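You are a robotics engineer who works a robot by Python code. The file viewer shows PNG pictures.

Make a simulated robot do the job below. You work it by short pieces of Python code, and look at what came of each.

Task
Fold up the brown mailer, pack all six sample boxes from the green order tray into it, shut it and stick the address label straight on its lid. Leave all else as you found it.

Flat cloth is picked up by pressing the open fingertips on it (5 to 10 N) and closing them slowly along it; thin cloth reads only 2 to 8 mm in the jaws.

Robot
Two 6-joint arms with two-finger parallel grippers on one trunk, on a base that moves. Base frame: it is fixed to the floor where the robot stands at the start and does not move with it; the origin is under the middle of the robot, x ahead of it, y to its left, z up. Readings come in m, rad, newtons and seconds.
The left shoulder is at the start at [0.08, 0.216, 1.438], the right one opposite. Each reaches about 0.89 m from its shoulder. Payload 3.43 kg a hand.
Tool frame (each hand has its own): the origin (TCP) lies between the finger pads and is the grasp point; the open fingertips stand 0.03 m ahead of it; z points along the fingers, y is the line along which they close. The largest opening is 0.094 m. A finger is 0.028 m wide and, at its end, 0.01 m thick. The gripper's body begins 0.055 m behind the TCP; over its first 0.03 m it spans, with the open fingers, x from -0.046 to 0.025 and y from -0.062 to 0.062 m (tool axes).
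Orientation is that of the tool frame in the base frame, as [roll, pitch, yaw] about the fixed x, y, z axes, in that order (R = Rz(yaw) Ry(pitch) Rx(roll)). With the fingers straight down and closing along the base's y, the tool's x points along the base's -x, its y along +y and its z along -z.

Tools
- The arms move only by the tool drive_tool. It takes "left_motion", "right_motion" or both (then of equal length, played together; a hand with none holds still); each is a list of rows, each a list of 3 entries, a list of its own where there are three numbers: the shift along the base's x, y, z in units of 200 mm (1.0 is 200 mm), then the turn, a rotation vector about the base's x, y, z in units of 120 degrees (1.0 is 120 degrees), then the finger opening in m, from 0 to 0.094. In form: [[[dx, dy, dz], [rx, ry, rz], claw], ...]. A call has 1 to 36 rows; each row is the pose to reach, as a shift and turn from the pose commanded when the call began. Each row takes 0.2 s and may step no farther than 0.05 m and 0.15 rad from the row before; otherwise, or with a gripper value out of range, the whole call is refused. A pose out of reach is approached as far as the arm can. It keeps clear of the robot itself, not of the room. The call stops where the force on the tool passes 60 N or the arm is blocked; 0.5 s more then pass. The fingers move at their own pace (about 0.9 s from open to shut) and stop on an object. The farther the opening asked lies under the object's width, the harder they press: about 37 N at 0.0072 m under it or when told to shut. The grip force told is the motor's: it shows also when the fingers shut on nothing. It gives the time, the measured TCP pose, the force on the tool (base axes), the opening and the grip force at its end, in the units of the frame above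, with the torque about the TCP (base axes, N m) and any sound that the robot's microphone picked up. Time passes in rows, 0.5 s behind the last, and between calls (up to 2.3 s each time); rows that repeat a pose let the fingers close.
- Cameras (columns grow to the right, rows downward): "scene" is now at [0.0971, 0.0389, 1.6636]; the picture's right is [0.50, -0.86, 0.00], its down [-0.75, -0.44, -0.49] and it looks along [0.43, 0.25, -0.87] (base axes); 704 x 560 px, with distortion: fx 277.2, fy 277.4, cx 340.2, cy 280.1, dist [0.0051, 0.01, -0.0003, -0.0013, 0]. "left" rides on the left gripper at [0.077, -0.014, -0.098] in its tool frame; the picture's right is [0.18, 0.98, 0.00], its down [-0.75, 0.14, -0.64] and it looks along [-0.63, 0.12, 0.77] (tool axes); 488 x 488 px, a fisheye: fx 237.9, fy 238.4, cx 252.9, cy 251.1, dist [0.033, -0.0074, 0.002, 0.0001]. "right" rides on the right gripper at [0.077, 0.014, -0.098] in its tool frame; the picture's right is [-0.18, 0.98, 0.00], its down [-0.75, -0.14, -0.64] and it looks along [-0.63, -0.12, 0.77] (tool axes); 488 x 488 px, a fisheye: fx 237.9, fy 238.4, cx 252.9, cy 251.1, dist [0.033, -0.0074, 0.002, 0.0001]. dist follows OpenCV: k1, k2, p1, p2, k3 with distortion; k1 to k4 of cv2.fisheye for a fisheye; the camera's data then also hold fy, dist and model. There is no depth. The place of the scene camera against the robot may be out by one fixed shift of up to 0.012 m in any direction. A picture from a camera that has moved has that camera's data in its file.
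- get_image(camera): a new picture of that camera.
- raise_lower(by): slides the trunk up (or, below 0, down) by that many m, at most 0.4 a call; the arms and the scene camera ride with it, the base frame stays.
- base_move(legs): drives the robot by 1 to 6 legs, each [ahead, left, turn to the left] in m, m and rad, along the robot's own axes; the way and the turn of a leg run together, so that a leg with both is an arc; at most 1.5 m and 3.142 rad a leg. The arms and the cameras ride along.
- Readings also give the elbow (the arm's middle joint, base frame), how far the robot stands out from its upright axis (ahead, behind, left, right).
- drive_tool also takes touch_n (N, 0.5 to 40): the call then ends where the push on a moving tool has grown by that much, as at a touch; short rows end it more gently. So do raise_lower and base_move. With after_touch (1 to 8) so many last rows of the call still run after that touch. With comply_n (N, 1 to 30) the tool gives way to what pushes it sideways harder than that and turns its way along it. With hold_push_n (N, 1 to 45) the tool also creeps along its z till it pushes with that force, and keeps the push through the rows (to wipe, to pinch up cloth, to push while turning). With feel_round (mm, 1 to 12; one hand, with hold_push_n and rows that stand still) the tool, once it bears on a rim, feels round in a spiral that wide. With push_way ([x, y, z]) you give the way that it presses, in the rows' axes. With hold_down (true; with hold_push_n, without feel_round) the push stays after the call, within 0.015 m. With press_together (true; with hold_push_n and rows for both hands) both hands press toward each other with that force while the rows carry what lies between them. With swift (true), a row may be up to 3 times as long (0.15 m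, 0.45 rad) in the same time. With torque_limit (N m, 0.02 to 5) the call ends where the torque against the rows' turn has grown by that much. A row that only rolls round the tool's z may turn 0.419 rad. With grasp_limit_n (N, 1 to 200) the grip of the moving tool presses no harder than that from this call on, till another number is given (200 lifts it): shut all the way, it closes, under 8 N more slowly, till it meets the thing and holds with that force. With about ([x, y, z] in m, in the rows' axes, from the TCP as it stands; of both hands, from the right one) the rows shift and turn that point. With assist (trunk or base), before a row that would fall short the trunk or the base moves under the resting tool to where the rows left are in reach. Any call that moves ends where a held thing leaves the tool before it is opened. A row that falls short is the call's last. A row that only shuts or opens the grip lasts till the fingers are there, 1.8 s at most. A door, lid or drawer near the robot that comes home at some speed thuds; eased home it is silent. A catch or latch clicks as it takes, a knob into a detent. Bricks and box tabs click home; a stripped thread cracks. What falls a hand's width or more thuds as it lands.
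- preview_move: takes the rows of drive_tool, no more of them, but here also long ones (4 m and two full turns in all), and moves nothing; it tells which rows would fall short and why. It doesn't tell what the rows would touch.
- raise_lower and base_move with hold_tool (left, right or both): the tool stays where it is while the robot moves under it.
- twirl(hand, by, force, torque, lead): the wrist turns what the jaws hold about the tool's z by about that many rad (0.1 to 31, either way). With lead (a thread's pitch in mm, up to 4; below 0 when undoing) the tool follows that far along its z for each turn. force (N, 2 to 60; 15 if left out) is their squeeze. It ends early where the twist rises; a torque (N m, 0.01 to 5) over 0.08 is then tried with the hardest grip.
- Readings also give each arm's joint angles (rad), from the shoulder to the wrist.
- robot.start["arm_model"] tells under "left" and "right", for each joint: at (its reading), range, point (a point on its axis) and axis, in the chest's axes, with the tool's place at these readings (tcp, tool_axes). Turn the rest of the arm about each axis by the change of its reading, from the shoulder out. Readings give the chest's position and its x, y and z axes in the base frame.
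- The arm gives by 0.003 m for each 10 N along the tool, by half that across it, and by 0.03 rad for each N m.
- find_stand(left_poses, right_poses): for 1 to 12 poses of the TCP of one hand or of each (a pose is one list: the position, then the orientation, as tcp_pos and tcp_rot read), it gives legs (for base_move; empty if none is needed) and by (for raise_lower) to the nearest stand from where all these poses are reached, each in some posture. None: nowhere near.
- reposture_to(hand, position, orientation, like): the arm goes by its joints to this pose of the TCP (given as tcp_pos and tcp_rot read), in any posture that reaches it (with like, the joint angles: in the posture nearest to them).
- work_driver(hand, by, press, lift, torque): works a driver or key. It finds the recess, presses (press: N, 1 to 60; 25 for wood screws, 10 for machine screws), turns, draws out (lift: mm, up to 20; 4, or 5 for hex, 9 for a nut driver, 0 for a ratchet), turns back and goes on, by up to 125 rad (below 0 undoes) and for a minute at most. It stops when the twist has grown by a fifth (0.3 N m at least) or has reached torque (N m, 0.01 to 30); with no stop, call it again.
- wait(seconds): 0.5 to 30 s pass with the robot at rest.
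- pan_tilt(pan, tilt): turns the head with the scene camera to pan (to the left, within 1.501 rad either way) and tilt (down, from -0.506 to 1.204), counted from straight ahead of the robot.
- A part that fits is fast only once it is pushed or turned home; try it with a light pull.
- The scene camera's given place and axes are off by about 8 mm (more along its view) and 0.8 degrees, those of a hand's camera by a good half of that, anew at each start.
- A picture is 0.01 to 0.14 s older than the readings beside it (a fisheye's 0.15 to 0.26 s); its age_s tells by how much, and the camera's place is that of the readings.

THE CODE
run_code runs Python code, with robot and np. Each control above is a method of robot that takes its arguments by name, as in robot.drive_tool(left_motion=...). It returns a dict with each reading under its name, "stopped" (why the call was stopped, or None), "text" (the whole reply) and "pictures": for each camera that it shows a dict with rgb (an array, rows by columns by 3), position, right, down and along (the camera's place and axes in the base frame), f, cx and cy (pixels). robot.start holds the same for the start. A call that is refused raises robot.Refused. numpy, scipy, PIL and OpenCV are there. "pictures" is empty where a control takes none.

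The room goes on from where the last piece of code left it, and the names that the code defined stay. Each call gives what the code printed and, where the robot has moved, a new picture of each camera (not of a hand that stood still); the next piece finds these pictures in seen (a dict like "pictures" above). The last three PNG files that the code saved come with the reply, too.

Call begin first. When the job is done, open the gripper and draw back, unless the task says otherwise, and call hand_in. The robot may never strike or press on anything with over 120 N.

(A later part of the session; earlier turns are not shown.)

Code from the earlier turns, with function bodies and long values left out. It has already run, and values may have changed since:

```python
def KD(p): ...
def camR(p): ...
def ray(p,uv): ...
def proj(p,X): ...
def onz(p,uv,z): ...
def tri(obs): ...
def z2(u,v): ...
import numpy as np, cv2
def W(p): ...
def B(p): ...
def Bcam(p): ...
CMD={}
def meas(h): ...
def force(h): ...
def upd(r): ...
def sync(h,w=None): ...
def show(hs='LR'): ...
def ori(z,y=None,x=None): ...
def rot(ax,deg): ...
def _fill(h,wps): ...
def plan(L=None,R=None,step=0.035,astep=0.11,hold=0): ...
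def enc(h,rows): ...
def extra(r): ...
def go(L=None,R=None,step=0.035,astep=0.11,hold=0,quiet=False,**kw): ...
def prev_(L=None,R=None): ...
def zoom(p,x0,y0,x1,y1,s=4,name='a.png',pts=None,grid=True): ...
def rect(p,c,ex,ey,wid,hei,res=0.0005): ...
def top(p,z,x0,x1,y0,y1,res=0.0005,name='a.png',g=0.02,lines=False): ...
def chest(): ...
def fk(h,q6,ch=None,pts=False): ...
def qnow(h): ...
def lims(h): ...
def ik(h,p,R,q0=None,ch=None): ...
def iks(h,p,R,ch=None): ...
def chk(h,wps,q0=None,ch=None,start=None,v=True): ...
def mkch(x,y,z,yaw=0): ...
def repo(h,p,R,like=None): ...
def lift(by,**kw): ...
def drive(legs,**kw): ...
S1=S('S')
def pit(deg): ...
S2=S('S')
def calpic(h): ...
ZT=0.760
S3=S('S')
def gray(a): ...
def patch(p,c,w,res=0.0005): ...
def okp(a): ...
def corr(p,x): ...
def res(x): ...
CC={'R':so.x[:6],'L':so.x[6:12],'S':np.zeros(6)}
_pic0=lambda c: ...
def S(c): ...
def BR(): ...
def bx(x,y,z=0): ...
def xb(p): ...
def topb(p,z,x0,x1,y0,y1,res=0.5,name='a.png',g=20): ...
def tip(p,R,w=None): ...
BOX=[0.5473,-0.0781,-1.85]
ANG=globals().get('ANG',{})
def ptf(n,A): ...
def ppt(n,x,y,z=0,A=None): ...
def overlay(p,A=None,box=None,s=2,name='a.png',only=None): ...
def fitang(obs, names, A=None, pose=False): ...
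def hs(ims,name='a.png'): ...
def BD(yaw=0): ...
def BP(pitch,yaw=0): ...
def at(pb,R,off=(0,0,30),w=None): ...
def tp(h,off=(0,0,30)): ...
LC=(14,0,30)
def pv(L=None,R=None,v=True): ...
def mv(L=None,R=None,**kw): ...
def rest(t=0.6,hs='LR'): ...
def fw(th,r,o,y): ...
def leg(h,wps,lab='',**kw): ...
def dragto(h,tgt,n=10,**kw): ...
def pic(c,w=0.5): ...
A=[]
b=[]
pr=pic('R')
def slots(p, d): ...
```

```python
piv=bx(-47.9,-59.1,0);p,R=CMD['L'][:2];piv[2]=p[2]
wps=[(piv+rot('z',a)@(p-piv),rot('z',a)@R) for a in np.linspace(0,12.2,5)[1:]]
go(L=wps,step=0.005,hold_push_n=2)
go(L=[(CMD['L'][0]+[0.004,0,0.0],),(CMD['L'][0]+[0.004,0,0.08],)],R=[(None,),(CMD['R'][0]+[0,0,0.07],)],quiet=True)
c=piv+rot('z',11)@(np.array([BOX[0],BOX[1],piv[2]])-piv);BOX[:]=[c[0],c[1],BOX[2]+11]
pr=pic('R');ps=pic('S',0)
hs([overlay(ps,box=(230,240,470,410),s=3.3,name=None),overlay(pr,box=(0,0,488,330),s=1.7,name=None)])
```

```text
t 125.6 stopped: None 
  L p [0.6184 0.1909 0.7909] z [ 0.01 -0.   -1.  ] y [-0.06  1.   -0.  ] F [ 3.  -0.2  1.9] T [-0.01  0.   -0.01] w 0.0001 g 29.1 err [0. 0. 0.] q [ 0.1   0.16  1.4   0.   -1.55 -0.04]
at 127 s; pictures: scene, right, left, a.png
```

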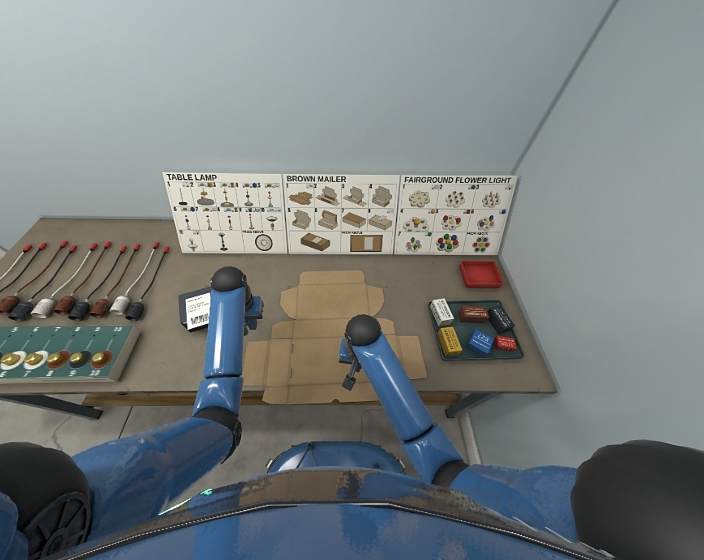

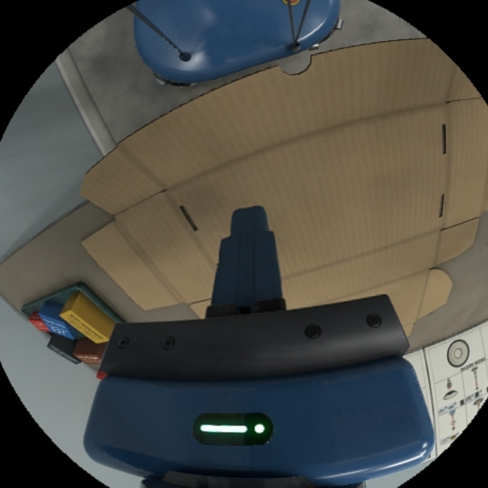

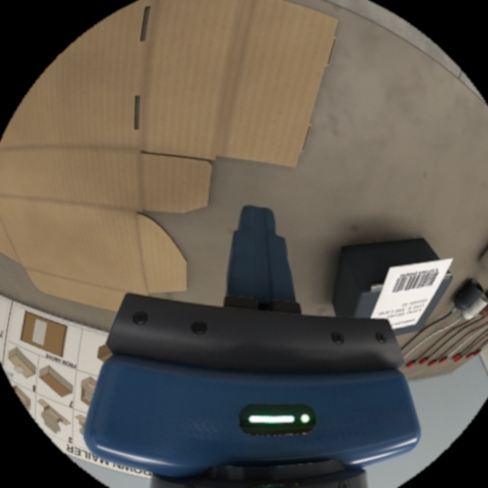

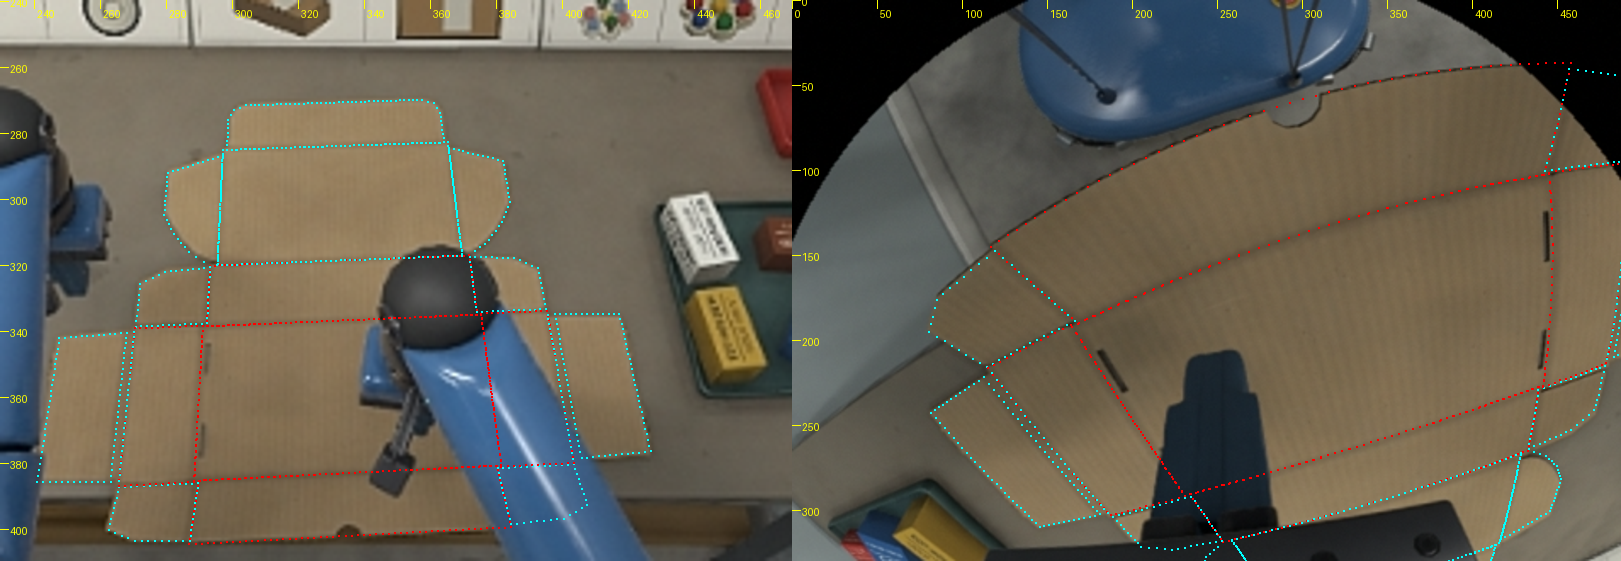

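```python
pl=S('L');s2=corr(S2,CC['S'])
print(tri([(pl,(453,259)),(s2,(181,298))]),tri([(pl,(391,267)),(s2,(204,293))]),onz(pl,[(333,315),(341,247),(425,238)],ZT))
print(BOX)
def kpose(th,r=151,y=120,yaw=0,zw=108):
    # finger as a bar under the lid; polar angle th about the back crease
    a=np.radians(th);n=np.array([-np.sin(a),0,np.cos(a)]);c=np.array([74+r*np.cos(a),y,1+r*np.sin(a)])-14*n
    pt=np.arcsin(np.clip((zw-c[2])/235,0.05,0.5))
    z=rot('z',yaw)@np.array([0,-np.cos(pt),-np.sin(pt)])
    return at(c,BR()@ori(z,x=n))
ch=mkch(0.15,-0.065,1.30)
w0=kpose(14.5)
for q in iks('L',w0[0],w0[1],ch):
    print(q);chk('L',[kpose(t) for t in range(20,131,10)],q0=q,ch=ch,start=w0)
hp=at((-20,0,2),BP(50),LC);print(iks('R',hp[0],hp[1],ch))
hp=at((-120,-20,30),BD());print(iks('R',hp[0],hp[1],ch))
print(qnow('L'))
```

```text
(array([0.6045, 0.3701, 0.8451]), [0.2, 0.06]) (array([0.6346, 0.3201, 0.8304]), [3.56, 1.1]) [[0.8053 0.3651 0.76  ]
 [0.6767 0.3094 0.76  ]
 [0.6333 0.4209 0.76  ]]
[np.float64(0.5458496003667418), np.float64(-0.05820373909822669), np.float64(2.662402007350247)]
[array([-0.9434, -0.2502,  1.9717, -0.5507, -1.2857,  0.9359]), array([-0.943 , -0.2503,  1.972 ,  2.591 ,  1.2855, -2.2062])]
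[array([-0.7849, -0.1806,  2.1461,  0.0002, -1.9657,  0.7386])]
[ 0.094  0.168  1.635  0.002 -1.796 -0.037]
at 127 s; pictures: none, as the robot has not moved
```

```python
def kpose(th,r=145,y=-120,yaw=0,zw=122,flip=1):
    a=np.radians(th);n=np.array([-np.sin(a),0,np.cos(a)]);c=np.array([74+r*np.cos(a),y,1+r*np.sin(a)])-14*n
    pt=np.arcsin(np.clip((zw-c[2])/235,0.1,0.5))
    z=rot('z',-yaw)@np.array([0,np.cos(pt),-np.sin(pt)])
    return at(c,BR()@ori(z,x=n*flip))
for ch in (mkch(0.17,-0.065,1.28),mkch(0.17,-0.065,1.22)):
  for yaw in (0,15,30):
    w0=kpose(15.5,yaw=yaw)
    qs=iks('R',w0[0],w0[1],ch);print(ch[0],yaw,len(qs),(w0[0]-0.205*w0[1][:,2]).round(3))
    for q in qs:
        print('   ',q.round(2),end=' ');chk('R',[kpose(t,yaw=yaw*max(0,(90-t)/75)) for t in range(20,131,10)],q0=q,ch=ch,start=w0)
```

```text
[ 0.17  -0.065  1.28 ] 0 2 [ 0.779 -0.382  0.882]
    [ 0.19  0.64  0.63 -2.04  1.65 -2.24] R maxerr 0.1323 at 11 / 12 qmin [ 0.2  -0.07  0.64 -2.    1.68 -2.98] qmax [ 0.35  0.63  2.03 -1.63  1.99 -2.31] end [ 0.35 -0.07  2.03 -1.65  1.99 -2.98] elbow minz 0.916 maxdq 0.18
    [ 0.19  0.64  0.63  1.1  -1.65  0.9 ] R maxerr 0.0090 at 11 / 12 qmin [ 0.2  -0.09  0.64  1.15 -1.99 -0.66] qmax [ 0.4   0.63  1.74  1.52 -1.68  0.83] end [ 0.4  -0.09  1.74  1.5  -1.99 -0.66] elbow minz 0.916 maxdq 0.22
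[ 0.17  -0.065  1.28 ] 15 2 [ 0.723 -0.378  0.882]
    [ 0.2   0.39  1.05 -1.99  1.51 -1.98] R maxerr 0.1323 at 13 / 14 qmin [ 0.21 -0.07  1.04 -1.94  1.54 -2.98] qmax [ 0.35  0.4   2.03 -1.63  1.99 -2.07] end [ 0.35 -0.07  2.03 -1.65  1.99 -2.98] elbow minz 0.916 maxdq 0.15
    [ 0.2   0.39  1.05  1.16 -1.51  1.16] R maxerr 0.0090 at 13 / 14 qmin [ 0.21 -0.09  1.04  1.2  -1.99 -0.66] qmax [ 0.4   0.4   1.74  1.52 -1.54  1.07] end [ 0.4  -0.09  1.74  1.5  -1.99 -0.66] elbow minz 0.916 maxdq 0.22
[ 0.17  -0.065  1.28 ] 30 2 [ 0.67  -0.359  0.882]
    [ 0.18  0.21  1.31 -2.    1.28 -1.76] R maxerr 0.1323 at 15 / 16 qmin [ 0.2  -0.07  1.26 -1.94  1.33 -2.98] qmax [ 0.35  0.25  2.03 -1.63  1.99 -1.88] end [ 0.35 -0.07  2.03 -1.65  1.99 -2.98] elbow minz 0.916 maxdq 0.15
    [ 0.18  0.21  1.31  1.15 -1.28  1.38] R maxerr 0.0090 at 15 / 16 qmin [ 0.2  -0.09  1.26  1.2  -1.99 -0.66] qmax [ 0.4   0.25  1.74  1.52 -1.33  1.26] end [ 0.4  -0.09  1.74  1.5  -1.99 -0.66] elbow minz 0.916 maxdq 0.22
[ 0.17  -0.065  1.22 ] 0 2 [ 0.779 -0.382  0.882]
    [ 0.19  0.56  0.97 -2.01  1.77 -2.  ] R maxerr 0.0986 at 11 / 12 qmin [ 0.2  -0.04  0.98 -1.96  1.79 -2.98] qmax [ 0.37  0.55  2.11 -1.54  1.99 -2.07] end [ 0.37 -0.04  2.11 -1.55  1.99 -2.98] elbow minz 0.857 maxdq 0.14
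    [ 0.19  0.56  0.97  1.13 -1.77  1.14] R maxerr 0.0101 at 11 / 12 qmin [ 0.2  -0.08  0.98  1.18 -1.99 -0.45] qmax [ 0.4   0.55  1.91  1.6  -1.79  1.07] end [ 0.4  -0.08  1.91  1.59 -1.99 -0.45] elbow minz 0.856 maxdq 0.22
[ 0.17  -0.065  1.22 ] 15 2 [ 0.723 -0.378  0.882]
    [ 0.2   0.36  1.28 -1.99  1.59 -1.79] R maxerr 0.0986 at 13 / 14 qmin [ 0.21 -0.04  1.28 -1.94  1.61 -2.98] qmax [ 0.37  0.37  2.11 -1.54  1.99 -1.88] end [ 0.37 -0.04  2.11 -1.55  1.99 -2.98] elbow minz 0.857 maxdq 0.14
    [ 0.2   0.36  1.28  1.15 -1.59  1.35] R maxerr 0.0101 at 13 / 14 qmin [ 0.21 -0.08  1.28  1.2  -1.99 -0.45] qmax [ 0.4   0.37  1.91  1.6  -1.61  1.26] end [ 0.4  -0.08  1.91  1.59 -1.99 -0.45] elbow minz 0.856 maxdq 0.22
[ 0.17  -0.065  1.22 ] 30 2 [ 0.67  -0.359  0.882]
    [ 0.18  0.2   1.52 -2.04  1.37 -1.59] R maxerr 0.0986 at 15 / 16 qmin [ 0.2  -0.04  1.47 -1.98  1.4  -2.98] qmax [ 0.37  0.24  2.11 -1.54  1.99 -1.7 ] end [ 0.37 -0.04  2.11 -1.55  1.99 -2.98] elbow minz 0.857 maxdq 0.15
    [ 0.18  0.2   1.52  1.1  -1.37  1.56] R maxerr 0.0101 at 15 / 16 qmin [ 0.2  -0.08  1.47  1.17 -1.99 -0.45] qmax [ 0.4   0.24  1.91  1.6  -1.4   1.44] end [ 0.4  -0.08  1.91  1.59 -1.99 -0.45] elbow minz 0.856 maxdq 0.22
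at 127 s; pictures: none, as the robot has not moved
```

```python
def kpose(th,r=150,y=-120,yaw=12,zw=122):
    a=np.radians(th);n=np.array([-np.sin(a),0,np.cos(a)]);c=np.array([74+r*np.cos(a),y,1+r*np.sin(a)])-14*n
    pt=np.arcsin(np.clip((zw-c[2])/235,0.17,0.5))
    z=rot('z',-yaw)@np.array([0,np.cos(pt),-np.sin(pt)])
    return at(c,BR()@ori(z,x=n))
mv(L=[([0.50,0.10,0.98],BP(55))],R=[([0.62,-0.24,0.99],BP(50,50))],quiet=True)
drive([[0.02,-0.015,0]]);lift(-0.10)
w0=kpose(15)
q=[q for q in iks('R',w0[0],w0[1]) if q[4]<0][0];print(q)
chk('R',[kpose(t) for t in range(20,131,10)],q0=q,start=w0)
up=(w0[0]+[0,0,0.13],w0[1])
chk('R',[up,w0]);pv(R=[up,w0]+[kpose(t) for t in range(20,131,10)])
lp=[at((-115,70,60),BP(70),LC),at((-120,70,3),BP(70),LC),at((-115,70,60),BP(70),LC),at((-20,20,60),BP(50,-15),LC),at((-20,20,2),BP(50,-15),LC)]
chk('L',lp);pv(L=lp)
```

```text
[] chest [ 0.1502 -0.0829  1.3874] head -0.0023000000000000242 [0.52, 0.359, 0.346, 0.339]
t 131.7 stopped: None 
  L p [0.5234 0.0824 0.9781] z [ 0.57  0.03 -0.82] y [-0.05  1.    0.01] F [ 0.9  0.6 -0.4] T [-0.01  0.04 -0.01] w 0.0001 g 28.7 err [0. 0. 0.] q [-0.32 -0.43  2.45 -0.21 -1.45  0.33]
  R p [ 0.64   -0.2581  0.9856] z [ 0.39  0.51 -0.77] y [-0.79  0.61  0.  ] F [ 0.9 -0.4  0.5] T [-0.   -0.01  0.01] w 0.0 g 27.9 err [0. 0. 0.] q [ 0.2   0.    2.06  0.62 -1.69 -0.92]
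[] chest [ 0.1487 -0.0807  1.2908]
t 133.5 stopped: None 
  L p [0.5216 0.0834 0.8782] z [ 0.57  0.03 -0.82] y [-0.05  1.    0.  ] F [-0.8  0.6  0.1] T [-0.01 -0.02 -0.03] w 0.0001 g 29.0 err [0. 0. 0.] q [-0.32 -0.43  2.44 -0.21 -1.44  0.33]
  R p [ 0.6389 -0.2567  0.8872] z [ 0.39  0.51 -0.77] y [-0.79  0.61 -0.  ] F [-0.3  0.1 -0.2] T [ 0.02 -0.02  0.01] w 0.0 g 27.9 err [0. 0. 0.] q [ 0.2   0.    2.06  0.62 -1.68 -0.92]
[ 0.1653  0.5452  0.7628  1.1642 -1.4642  1.044 ]
R maxerr 0.0000 at 11 / 13 qmin [ 0.18 -0.17  0.79  1.22 -1.81 -0.65] qmax [ 0.39  0.53  1.85  1.43 -1.49  0.96] end [ 0.39 -0.17  1.85  1.42 -1.81 -0.65] elbow minz 0.927 maxdq 0.22
R maxerr 0.0000 at 11 / 17 qmin [ 0.16  0.06  0.76  0.62 -1.88 -0.71] qmax [ 0.18  0.55  2.01  1.16 -1.46  1.47] end [ 0.17  0.55  0.76  1.16 -1.46  1.04] elbow minz 0.932 maxdq 0.2
  preview: every row is in reach
L maxerr 0.0000 at 7 / 13 qmin [-0.81 -0.48  2.11 -0.36 -1.76  0.43] qmax [-0.44 -0.37  2.45 -0.24 -1.11  0.82] end [-0.74 -0.39  2.11 -0.36 -1.11  0.58] elbow minz 0.94 maxdq 0.17
  preview: every row is in reach
at 133 s; pictures: scene, right, left
```

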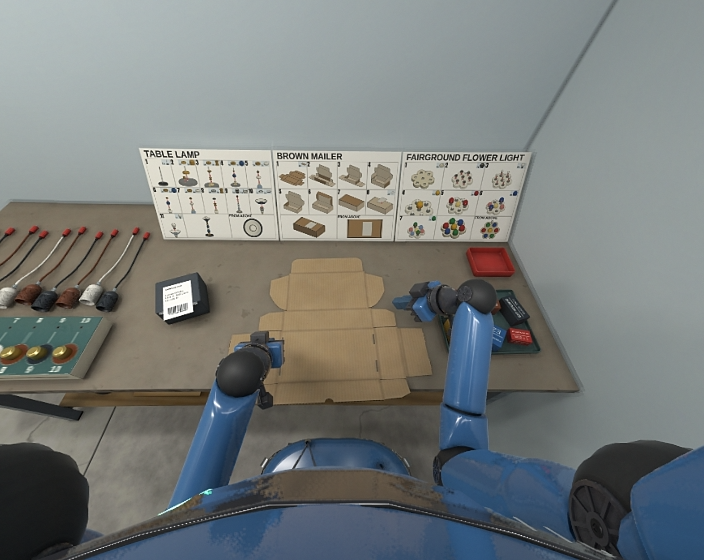

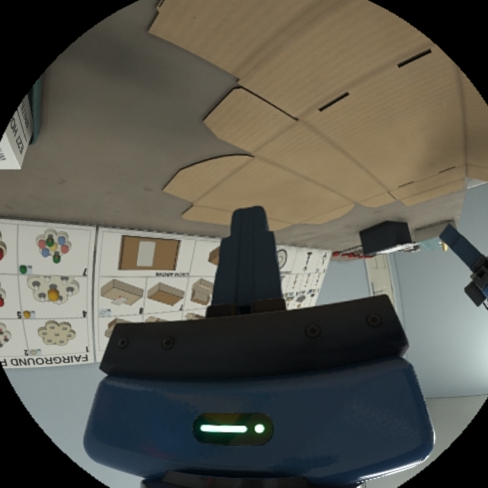

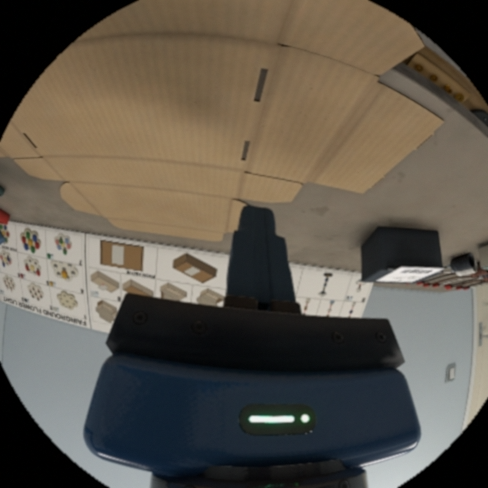

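```python
mv(R=[([0.66,-0.42,0.93],BP(65,0),0.094)],quiet=True)
mv(R=[([0.66,-0.50,0.90],ori([0.1,0,-1],[0,1,0]))],quiet=True); T1=pic('R')
mv(R=[([0.66,-0.44,0.90],rot('z',-60)@pit(75))],quiet=True); T2=pic('R')
hs([zoom(T1,60,20,460,330,2.2,None),zoom(T2,60,20,460,330,2.2,None)])
```

```text
preview: right hand would fall short: row 1 (row 1: joint 5 at its end (1 is at the shoulder); short by 0.018 m and 0.087 rad; the last pose is in reach with the trunk moved by 0.05 m; with assist the robot looks for a place from which the rows are in reach)
Traceback (most recent call last):
  File "code30", line 3, in <module>
    mv(R=[([0.66,-0.50,0.90],ori([0.1,0,-1],[0,1,0]))],quiet=True); T1=pic('R')
    ~~^^^^^^^^^^^^^^^^^^^^^^^^^^^^^^^^^^^^^^^^^^^^^^^^^^^^^^^^^^^^
RuntimeError: preview fails
at 136 s; pictures: scene, right
```

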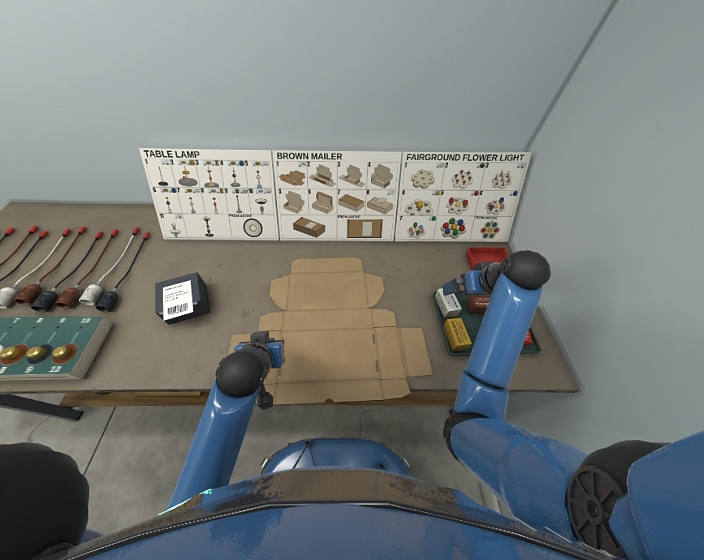

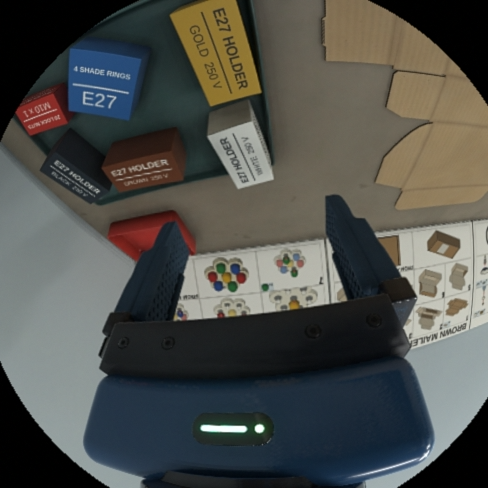

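```python
T1=S('R')
mv(R=[([0.63,-0.54,0.91],pit(70))],quiet=True); T2=pic('R')
zoom(T1,0,0,300,220,4.5,'a.png');zoom(T2,100,0,420,220,4.5,'b.png')
```

```text
at 138 s; pictures: scene, right, a.png, b.png
```

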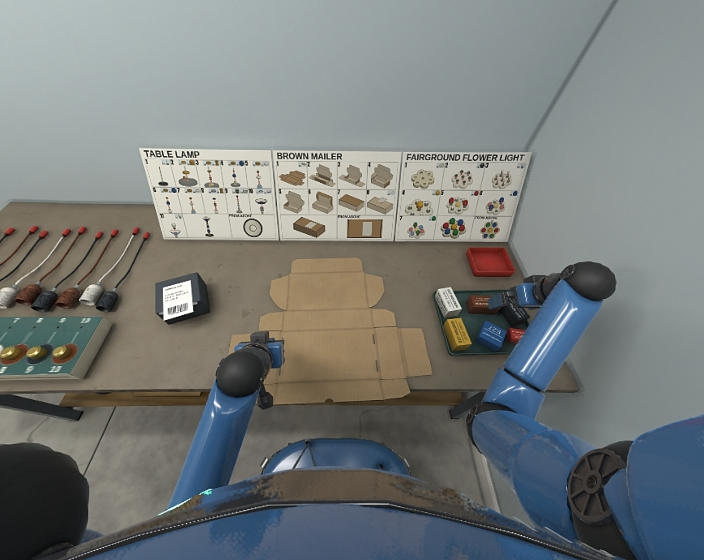

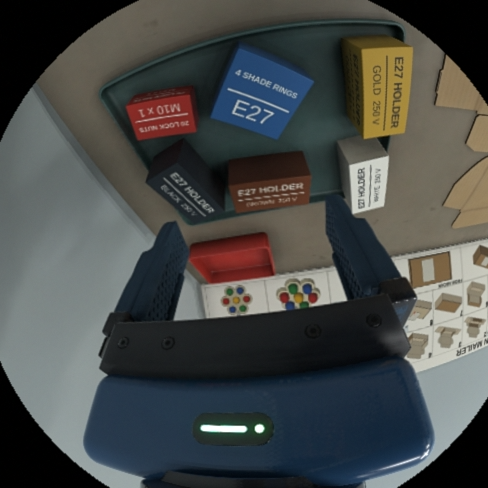

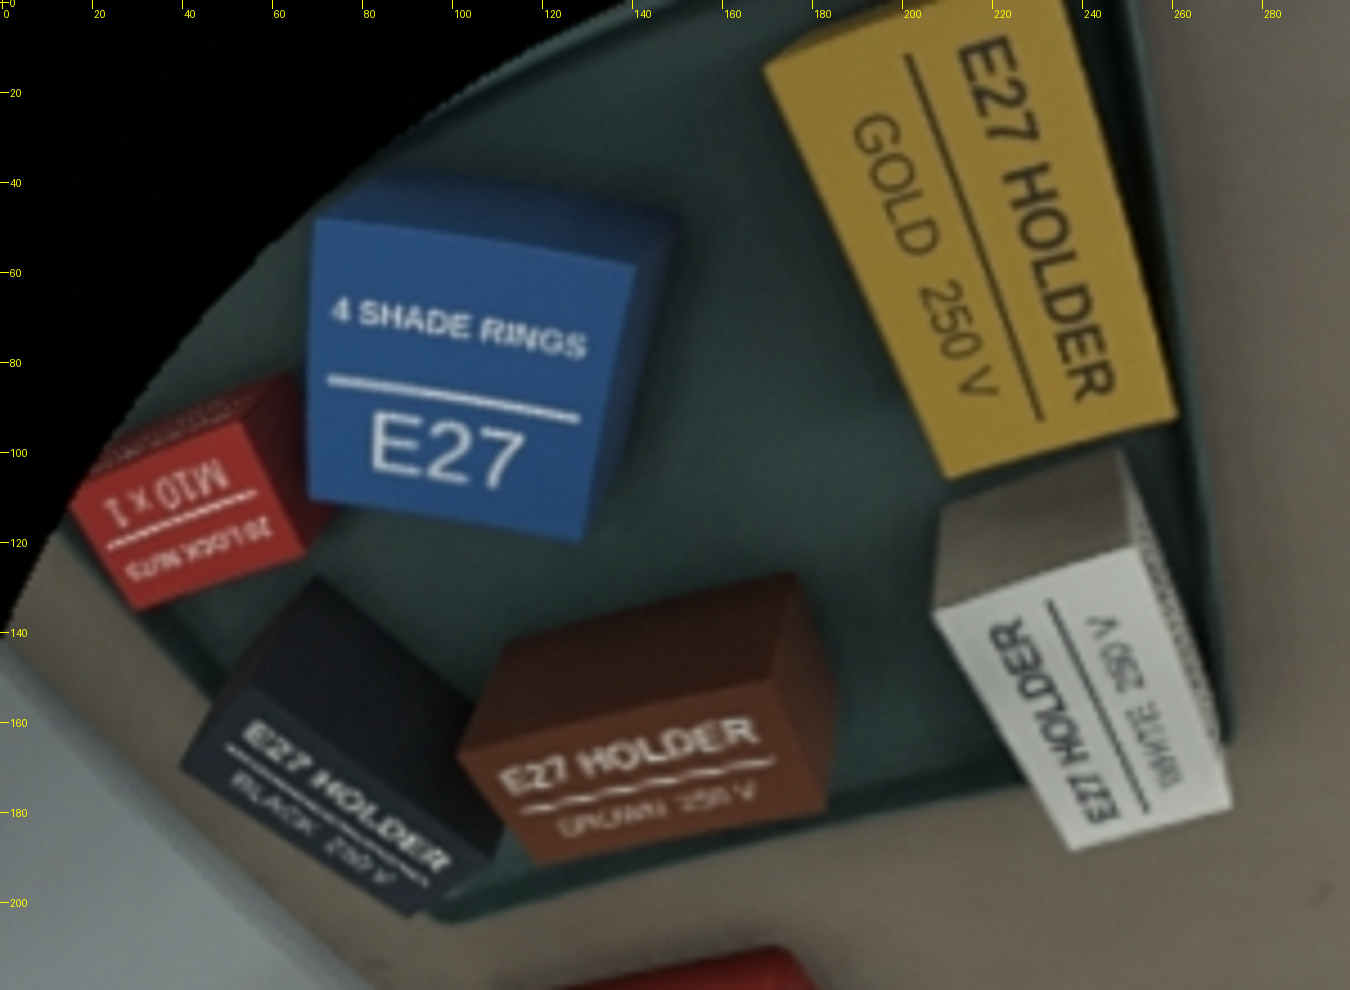

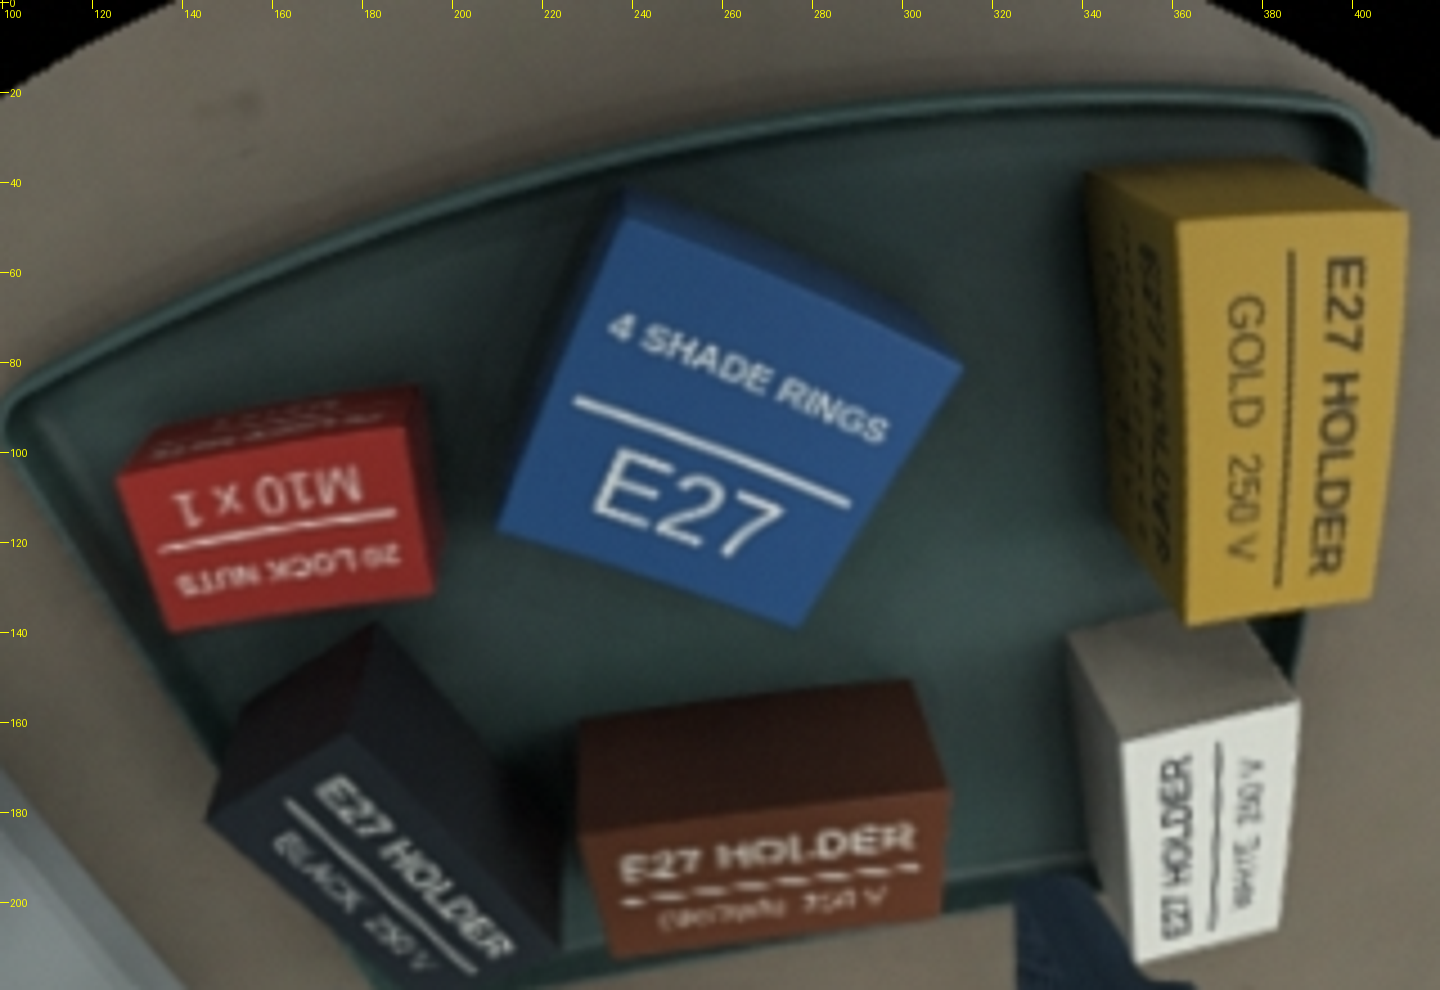

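```python
f1=lambda u,v:(u/4.5-.5,v/4.5-.5); f2=lambda u,v:(100+u/4.5-.5,v/4.5-.5)
C={'gold':[((762,67),(1177,222)),((947,480),(1186,626)),((1179,417),(1372,596)),(None,(1409,212))],
 'white':[((932,614),(1121,744)),((1071,851),(1136,965)),((1233,806),(1278,927)),((1134,545),(1300,701))],
 'brown':[((457,754),(580,836)),((535,866),(611,960)),((826,808),(941,916)),((773,676),(951,789))],
 'blue':[((314,217),(624,213)),((308,498),(497,528)),((581,543),(797,629)),((637,267),(964,368))],
 'red':[((68,507),(117,479)),((137,611),(170,634)),((306,552),(436,593)),((238,421),(404,427))],
 'black':[((180,767),(206,819)),((409,918),None),((492,862),(553,945)),((254,686),(352,734))]}
ITEM={}
for n,cs in C.items():
    T=[tri([(T1,f1(*a)),(T2,f2(*b))]) for a,b in cs if a and b];z=np.median([t[0][2] for t in T])
    P=np.array([np.mean([onz(p,f(*c),z)[0] for p,f,c in((T1,f1,a),(T2,f2,b)) if c],0) for a,b in cs])
    e1=(P[1]-P[0]+P[2]-P[3])/2;e2=(P[3]-P[0]+P[2]-P[1])/2
    if np.linalg.norm(e2)>np.linalg.norm(e1): e1,e2=e2,e1
    ITEM[n]=dict(c=P.mean(0),L=np.linalg.norm(e1),W=np.linalg.norm(e2),yaw=np.degrees(np.arctan2(e1[1],e1[0])))
    print(n,P.mean(0),'L,W',round(ITEM[n]['L']*1000,1),round(ITEM[n]['W']*1000,1),'yaw',round(ITEM[n]['yaw'],1),[round(t[0][2],4) for t in T],max(max(t[1]) for t in T))
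```

```text
gold [ 0.5955 -0.4244  0.8079] L,W 78.1 41.0 yaw 6.7 [np.float64(0.8071), np.float64(0.8082), np.float64(0.8079)] 0.36
white [ 0.6991 -0.4232  0.8089] L,W 77.9 40.8 yaw 10.7 [np.float64(0.8081), np.float64(0.8103), np.float64(0.8095), np.float64(0.8084)] 0.56
brown [ 0.6903 -0.5267  0.8078] L,W 78.3 40.7 yaw 87.0 [np.float64(0.8074), np.float64(0.8086), np.float64(0.8082), np.float64(0.8067)] 1.1
blue [ 0.5932 -0.5215  0.798 ] L,W 58.7 58.6 yaw 55.1 [np.float64(0.7965), np.float64(0.7983), np.float64(0.7983), np.float64(0.7977)] 0.99
red [ 0.5938 -0.6034  0.788 ] L,W 54.1 34.2 yaw 80.9 [np.float64(0.7873), np.float64(0.7874), np.float64(0.789), np.float64(0.7885)] 1.39
black [ 0.6725 -0.6091  0.8056] L,W 76.0 39.6 yaw 16.0 [np.float64(0.8064), np.float64(0.8041), np.float64(0.8056)] 1.09
at 138 s; pictures: none, as the robot has not moved
```

```python
w0=kpose(15); back=(w0[0]-0.085*w0[1][:,2],w0[1])
mv(R=[([0.66,-0.36,0.95],BP(55,50),0.0),(back[0]+[0,0.03,0.11],w0[1])],L=[at((-112,60,60),BP(70),LC)],quiet=True)
mv(R=[(back[0]+[0,0,0.03],w0[1])],L=[at((-112,60,30),BP(70),LC)],quiet=True)
leg('L',[at((-118,60,12),BP(70),LC),at((-120,60,4),BP(70),LC)],step=0.004);print(tp('L',LC))
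pr=pic('R');zoom(pr,60,40,460,330,3)
```

```text
preview: right hand would fall short: row 3, 4, 5 (row 3: joint 5 at its end (1 is at the shoulder); short by 0.03 m and 0.506 rad; another posture of the arm reaches the last pose; with assist the robot looks for a place from which the rows are in reach)
Traceback (most recent call last):
  File "code33", line 3, in <module>
    mv(R=[([0.66,-0.36,0.95],BP(55,50),0.0),(back[0]+[0,0.03,0.11],w0[1])],L=[at((-112,60,60),BP(70),LC)],quiet=True)
    ~~^^^^^^^^^^^^^^^^^^^^^^^^^^^^^^^^^^^^^^^^^^^^^^^^^^^^^^^^^^^^^^^^^^^^^^^^^^^^^^^^^^^^^^^^^^^^^^^^^^^^^^^^^^^^^^^
RuntimeError: preview fails
at 138 s; pictures: scene
```

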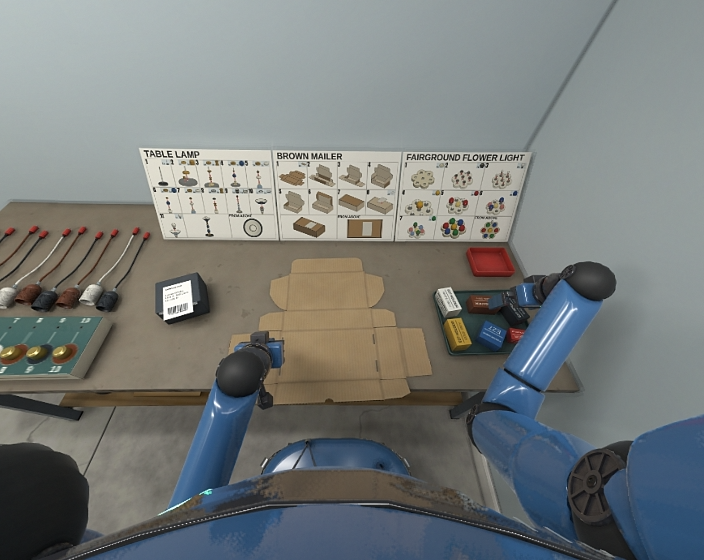

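```python
lib6=r'''
def pic(c,w=0.5):
    if w: upd(robot.wait(seconds=w))
    return corr(_pic0(c),CC[c])
def handpts(h,w=0.0):
    s=1 if h=='R' else -1;P=[]
    for x in(-14,14):
        for y in(-1,1):
            for z in (30,0,-30): P.append((x,y*(w*500+12),z))
    for x in(-46,-10,25):
        for y in(-62,0,62):
            for z in(-55,-85,-120): P.append((x,y,z))
    for x in(65,102):
        for y in(-20,20):
            for z in(-85,-125): P.append((x,y+14*s,z))
    for a in np.arange(0,6.28,.785):
        for z in(-170,-205,-240): P.append((45*np.cos(a),45*np.sin(a),z))
    return np.array(P,float)/1000
def low(h,wps):
    rows=plan(**{h:wps},step=0.02,astep=0.1)[h];X=np.concatenate([p+handpts(h,w)@R.T for p,R,w in rows])
    return X
def jpath(h,tgt,like=None,n=None):
    q0,e=ik(h,CMD[h][0],CMD[h][1]);q1,e=ik(h,tgt[0],tgt[1],q0 if like is None else like)
    if e>1e-3:
        qs=iks(h,tgt[0],tgt[1]); assert qs,'no ik'
        q1=min(qs,key=lambda q:np.abs(q-q0).max())
    n=n or max(2,int(np.abs(q1-q0).max()/0.25)+1);w=tgt[2] if len(tgt)>2 else None
    wps=[(*fk(h,q0+(q1-q0)*t),w) for t in np.linspace(0,1,n+1)[1:-1]]+[tgt]
    X=low(h,wps);print('  jpath',h,q0.round(2),'->',q1.round(2),'hand box',X.min(0).round(3),X.max(0).round(3))
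    return wps
'''
open('lib6.py','w').write(lib6); exec(lib6)
hi=(back[0]+[0,0.03,0.09],w0[1],0.0)
wr=jpath('R',hi,like=q);pv(R=wr)
```

```text
jpath R [ 0.64  0.26  1.92  0.22 -1.89 -0.54] -> [ 0.26  0.46  1.3   1.17 -1.73  1.42] hand box [ 0.5   -0.598  0.861] [ 0.818 -0.208  1.148]
  preview: every row is in reach
at 138 s; pictures: scene
```

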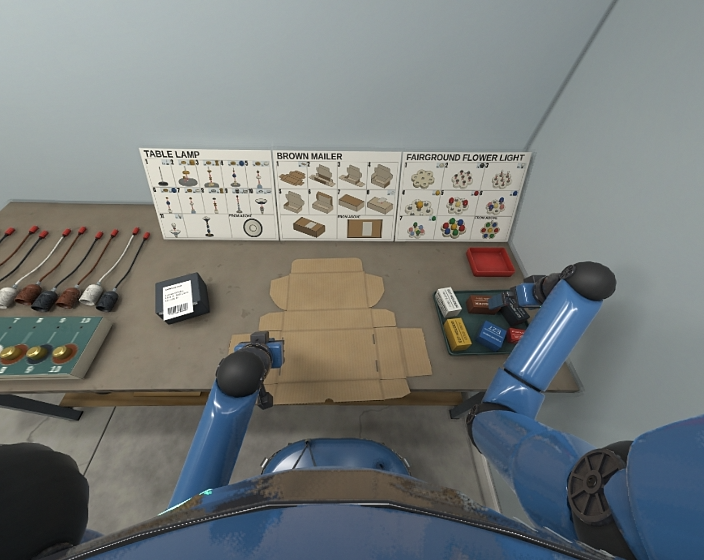

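```python
mv(R=wr,quiet=True)
mv(L=[at((-112,60,60),BP(70),LC)],quiet=True)
mv(R=[(back[0]+[0,0,0.02],w0[1])],L=[at((-112,60,32),BP(70),LC)],quiet=True)
leg('L',[at((-118,60,12),BP(70),LC),at((-120,60,4),BP(70),LC)],step=0.004);print(tp('L',LC),tp('R'))
pr=pic('R');zoom(pr,60,40,460,330,3)
```

```text
F [ 1.7 -0.5  3.8] T [ 0.01 -0.03 -0.01] err [0.1 0.1 1.8] other F [ 0.5  0.2 -0.3]
[-119.8   60.1    5.8] [ 206.2 -195.5   80.2]
at 149 s; pictures: scene, right, left, a.png
```

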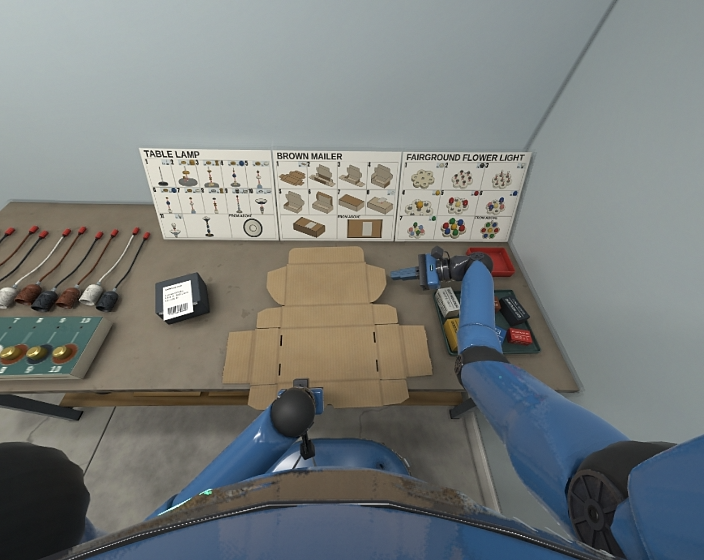

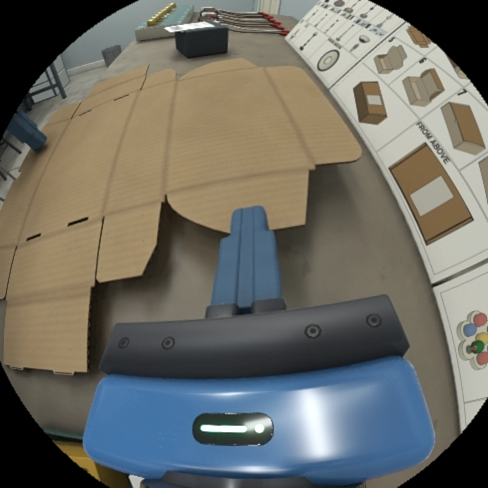

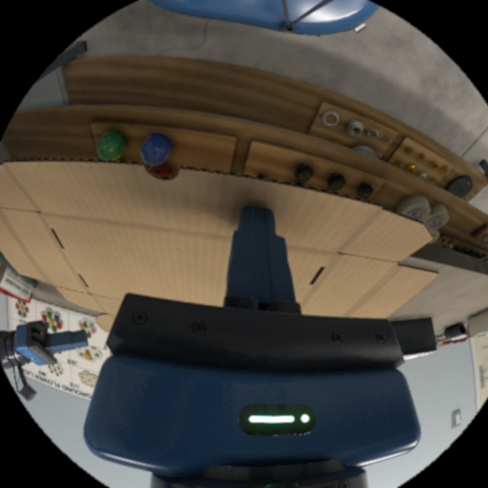

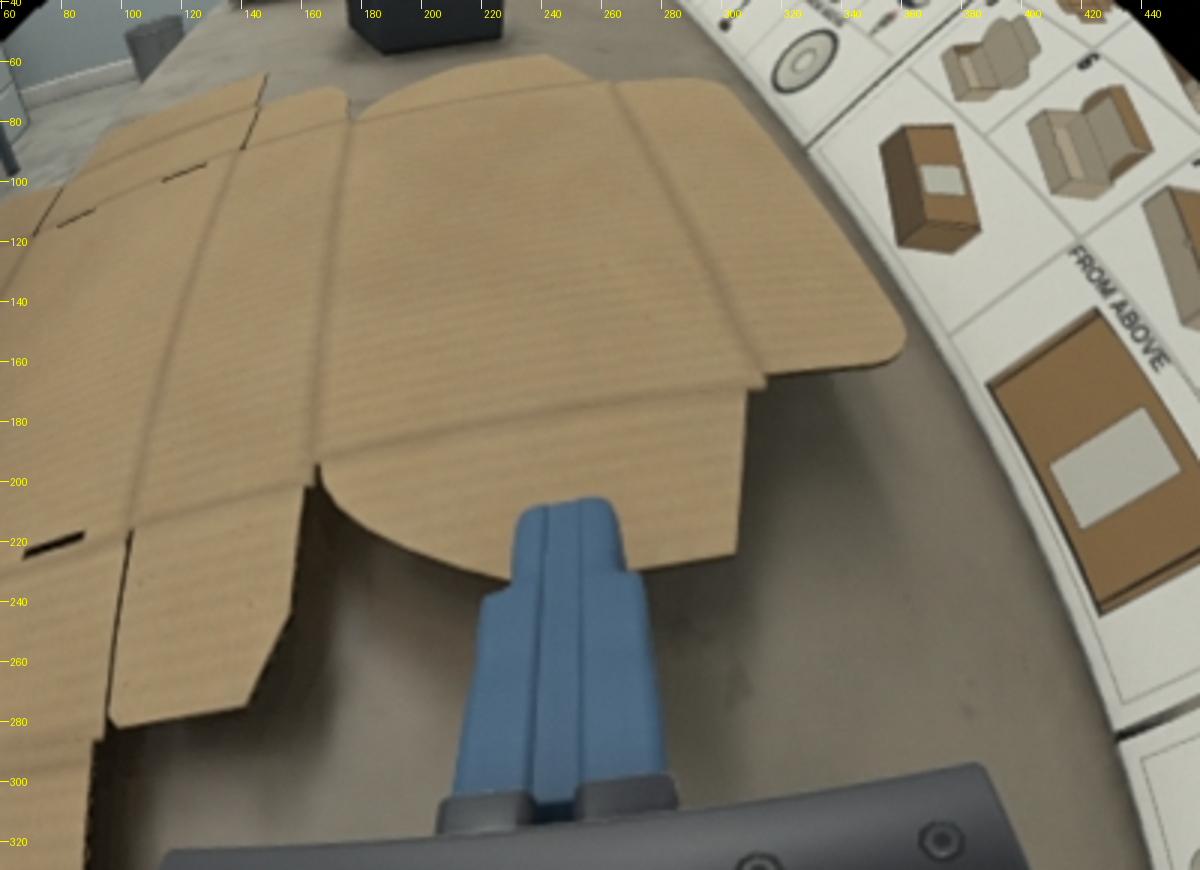

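```python
ps=S('S')
for a,b in [((305,224),(385.5,269)),((315,168.5),(364,264.5)),((165,194),(372,305)),((142,275),(396,313))]:
    X,e=tri([(pr,a),(ps,b)]);print(xb(X).round(1),e)
for z in (45,55,65): print(z,xb(onz(pr,(305,224),ZT+z/1000)[0]).round(1))
```

```text
[ 249.7 -188.5   59.7] [3.4, 0.83]
[ 279.7 -123.4   52.9] [5.44, 1.65]
[ 135.1 -130.9   37.9] [6.7, 2.08]
[ 111.7 -202.    21.3] [6.26, 1.84]
45 [ 259.5 -178.3   45. ]
55 [ 254.7 -184.2   55. ]
65 [ 249.9 -190.1   65. ]
at 149 s; pictures: none, as the robot has not moved
```

```python
leg('L',[at((-121,60,-2),BP(70),LC)],step=0.002);print(tp('L',LC))
pr=pic('R');ps=pic('S',0)
hs([zoom(pr,120,100,400,300,3,None),zoom(ps,340,230,440,330,6,None)])
```

```text
F [ 0.8 -0.3  4.8] T [0.04 0.02 0.02] err [-0.4  0.8  3.3] other F [0.1 1.5 0.3]
[-121.2   60.8    1.3]
at 151 s; pictures: scene, left, a.png
```

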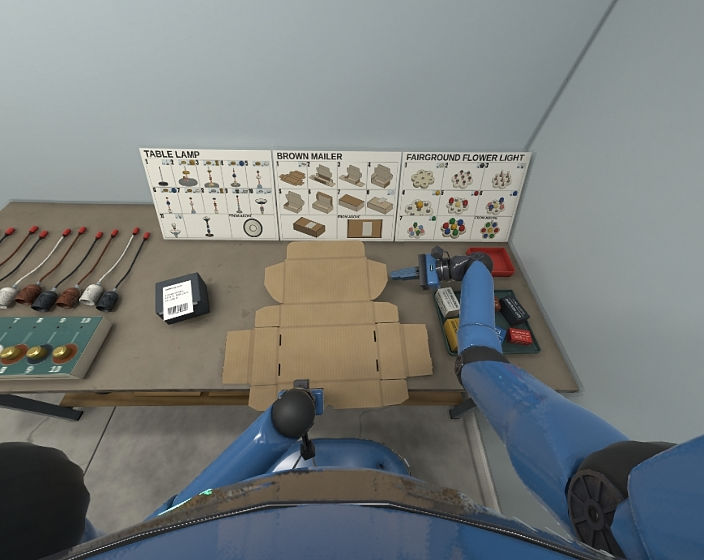

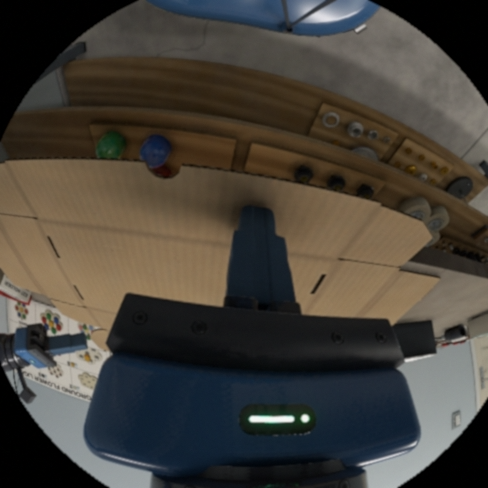

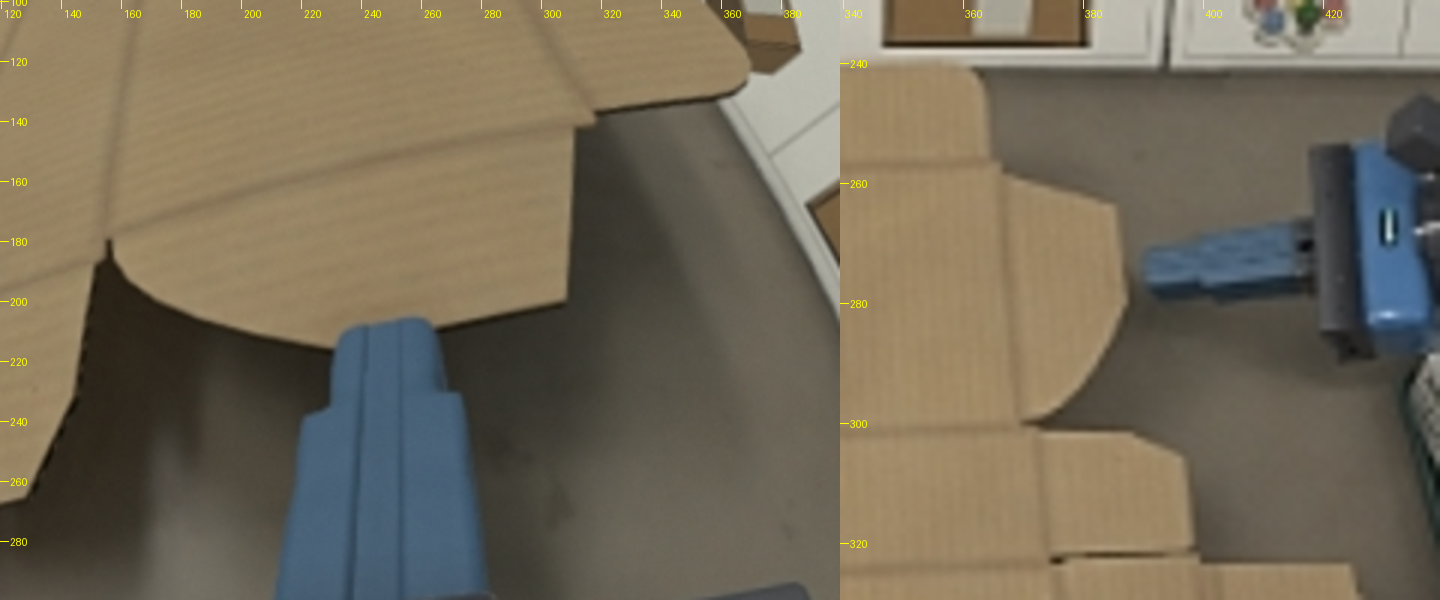

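```python
R0=w0[1]
leg('R',[at((208,-200,80),R0),at((208,-199,48),R0),at((212,-170,38),R0),kpose(16)],step=0.008);print(tp('R'))
leg('L',[at((-118,60,12),BP(70),LC),at((-112,60,32),BP(70),LC),at((-112,60,60),BP(70),LC)],step=0.004)
pr=pic('R');ps=pic('S',0)
ANG.update(K=0)
overlay(ps,box=(200,220,470,420),s=4)
```

```text
F [ 0.6  0.1 -0.2] T [0.   0.02 0.  ] err [ 0.1  1.2 -1.3] other F [ 0.6 -0.1  2.9]
[ 222.4 -118.9   27.5]
 F [0.3 0.1 0.3] T [ 0.02 -0.02 -0.02] err [ 0.5  0.5 -0.4] other F [-0.3 -0.4 -1.7]
at 160 s; pictures: scene, right, left, a.png
```

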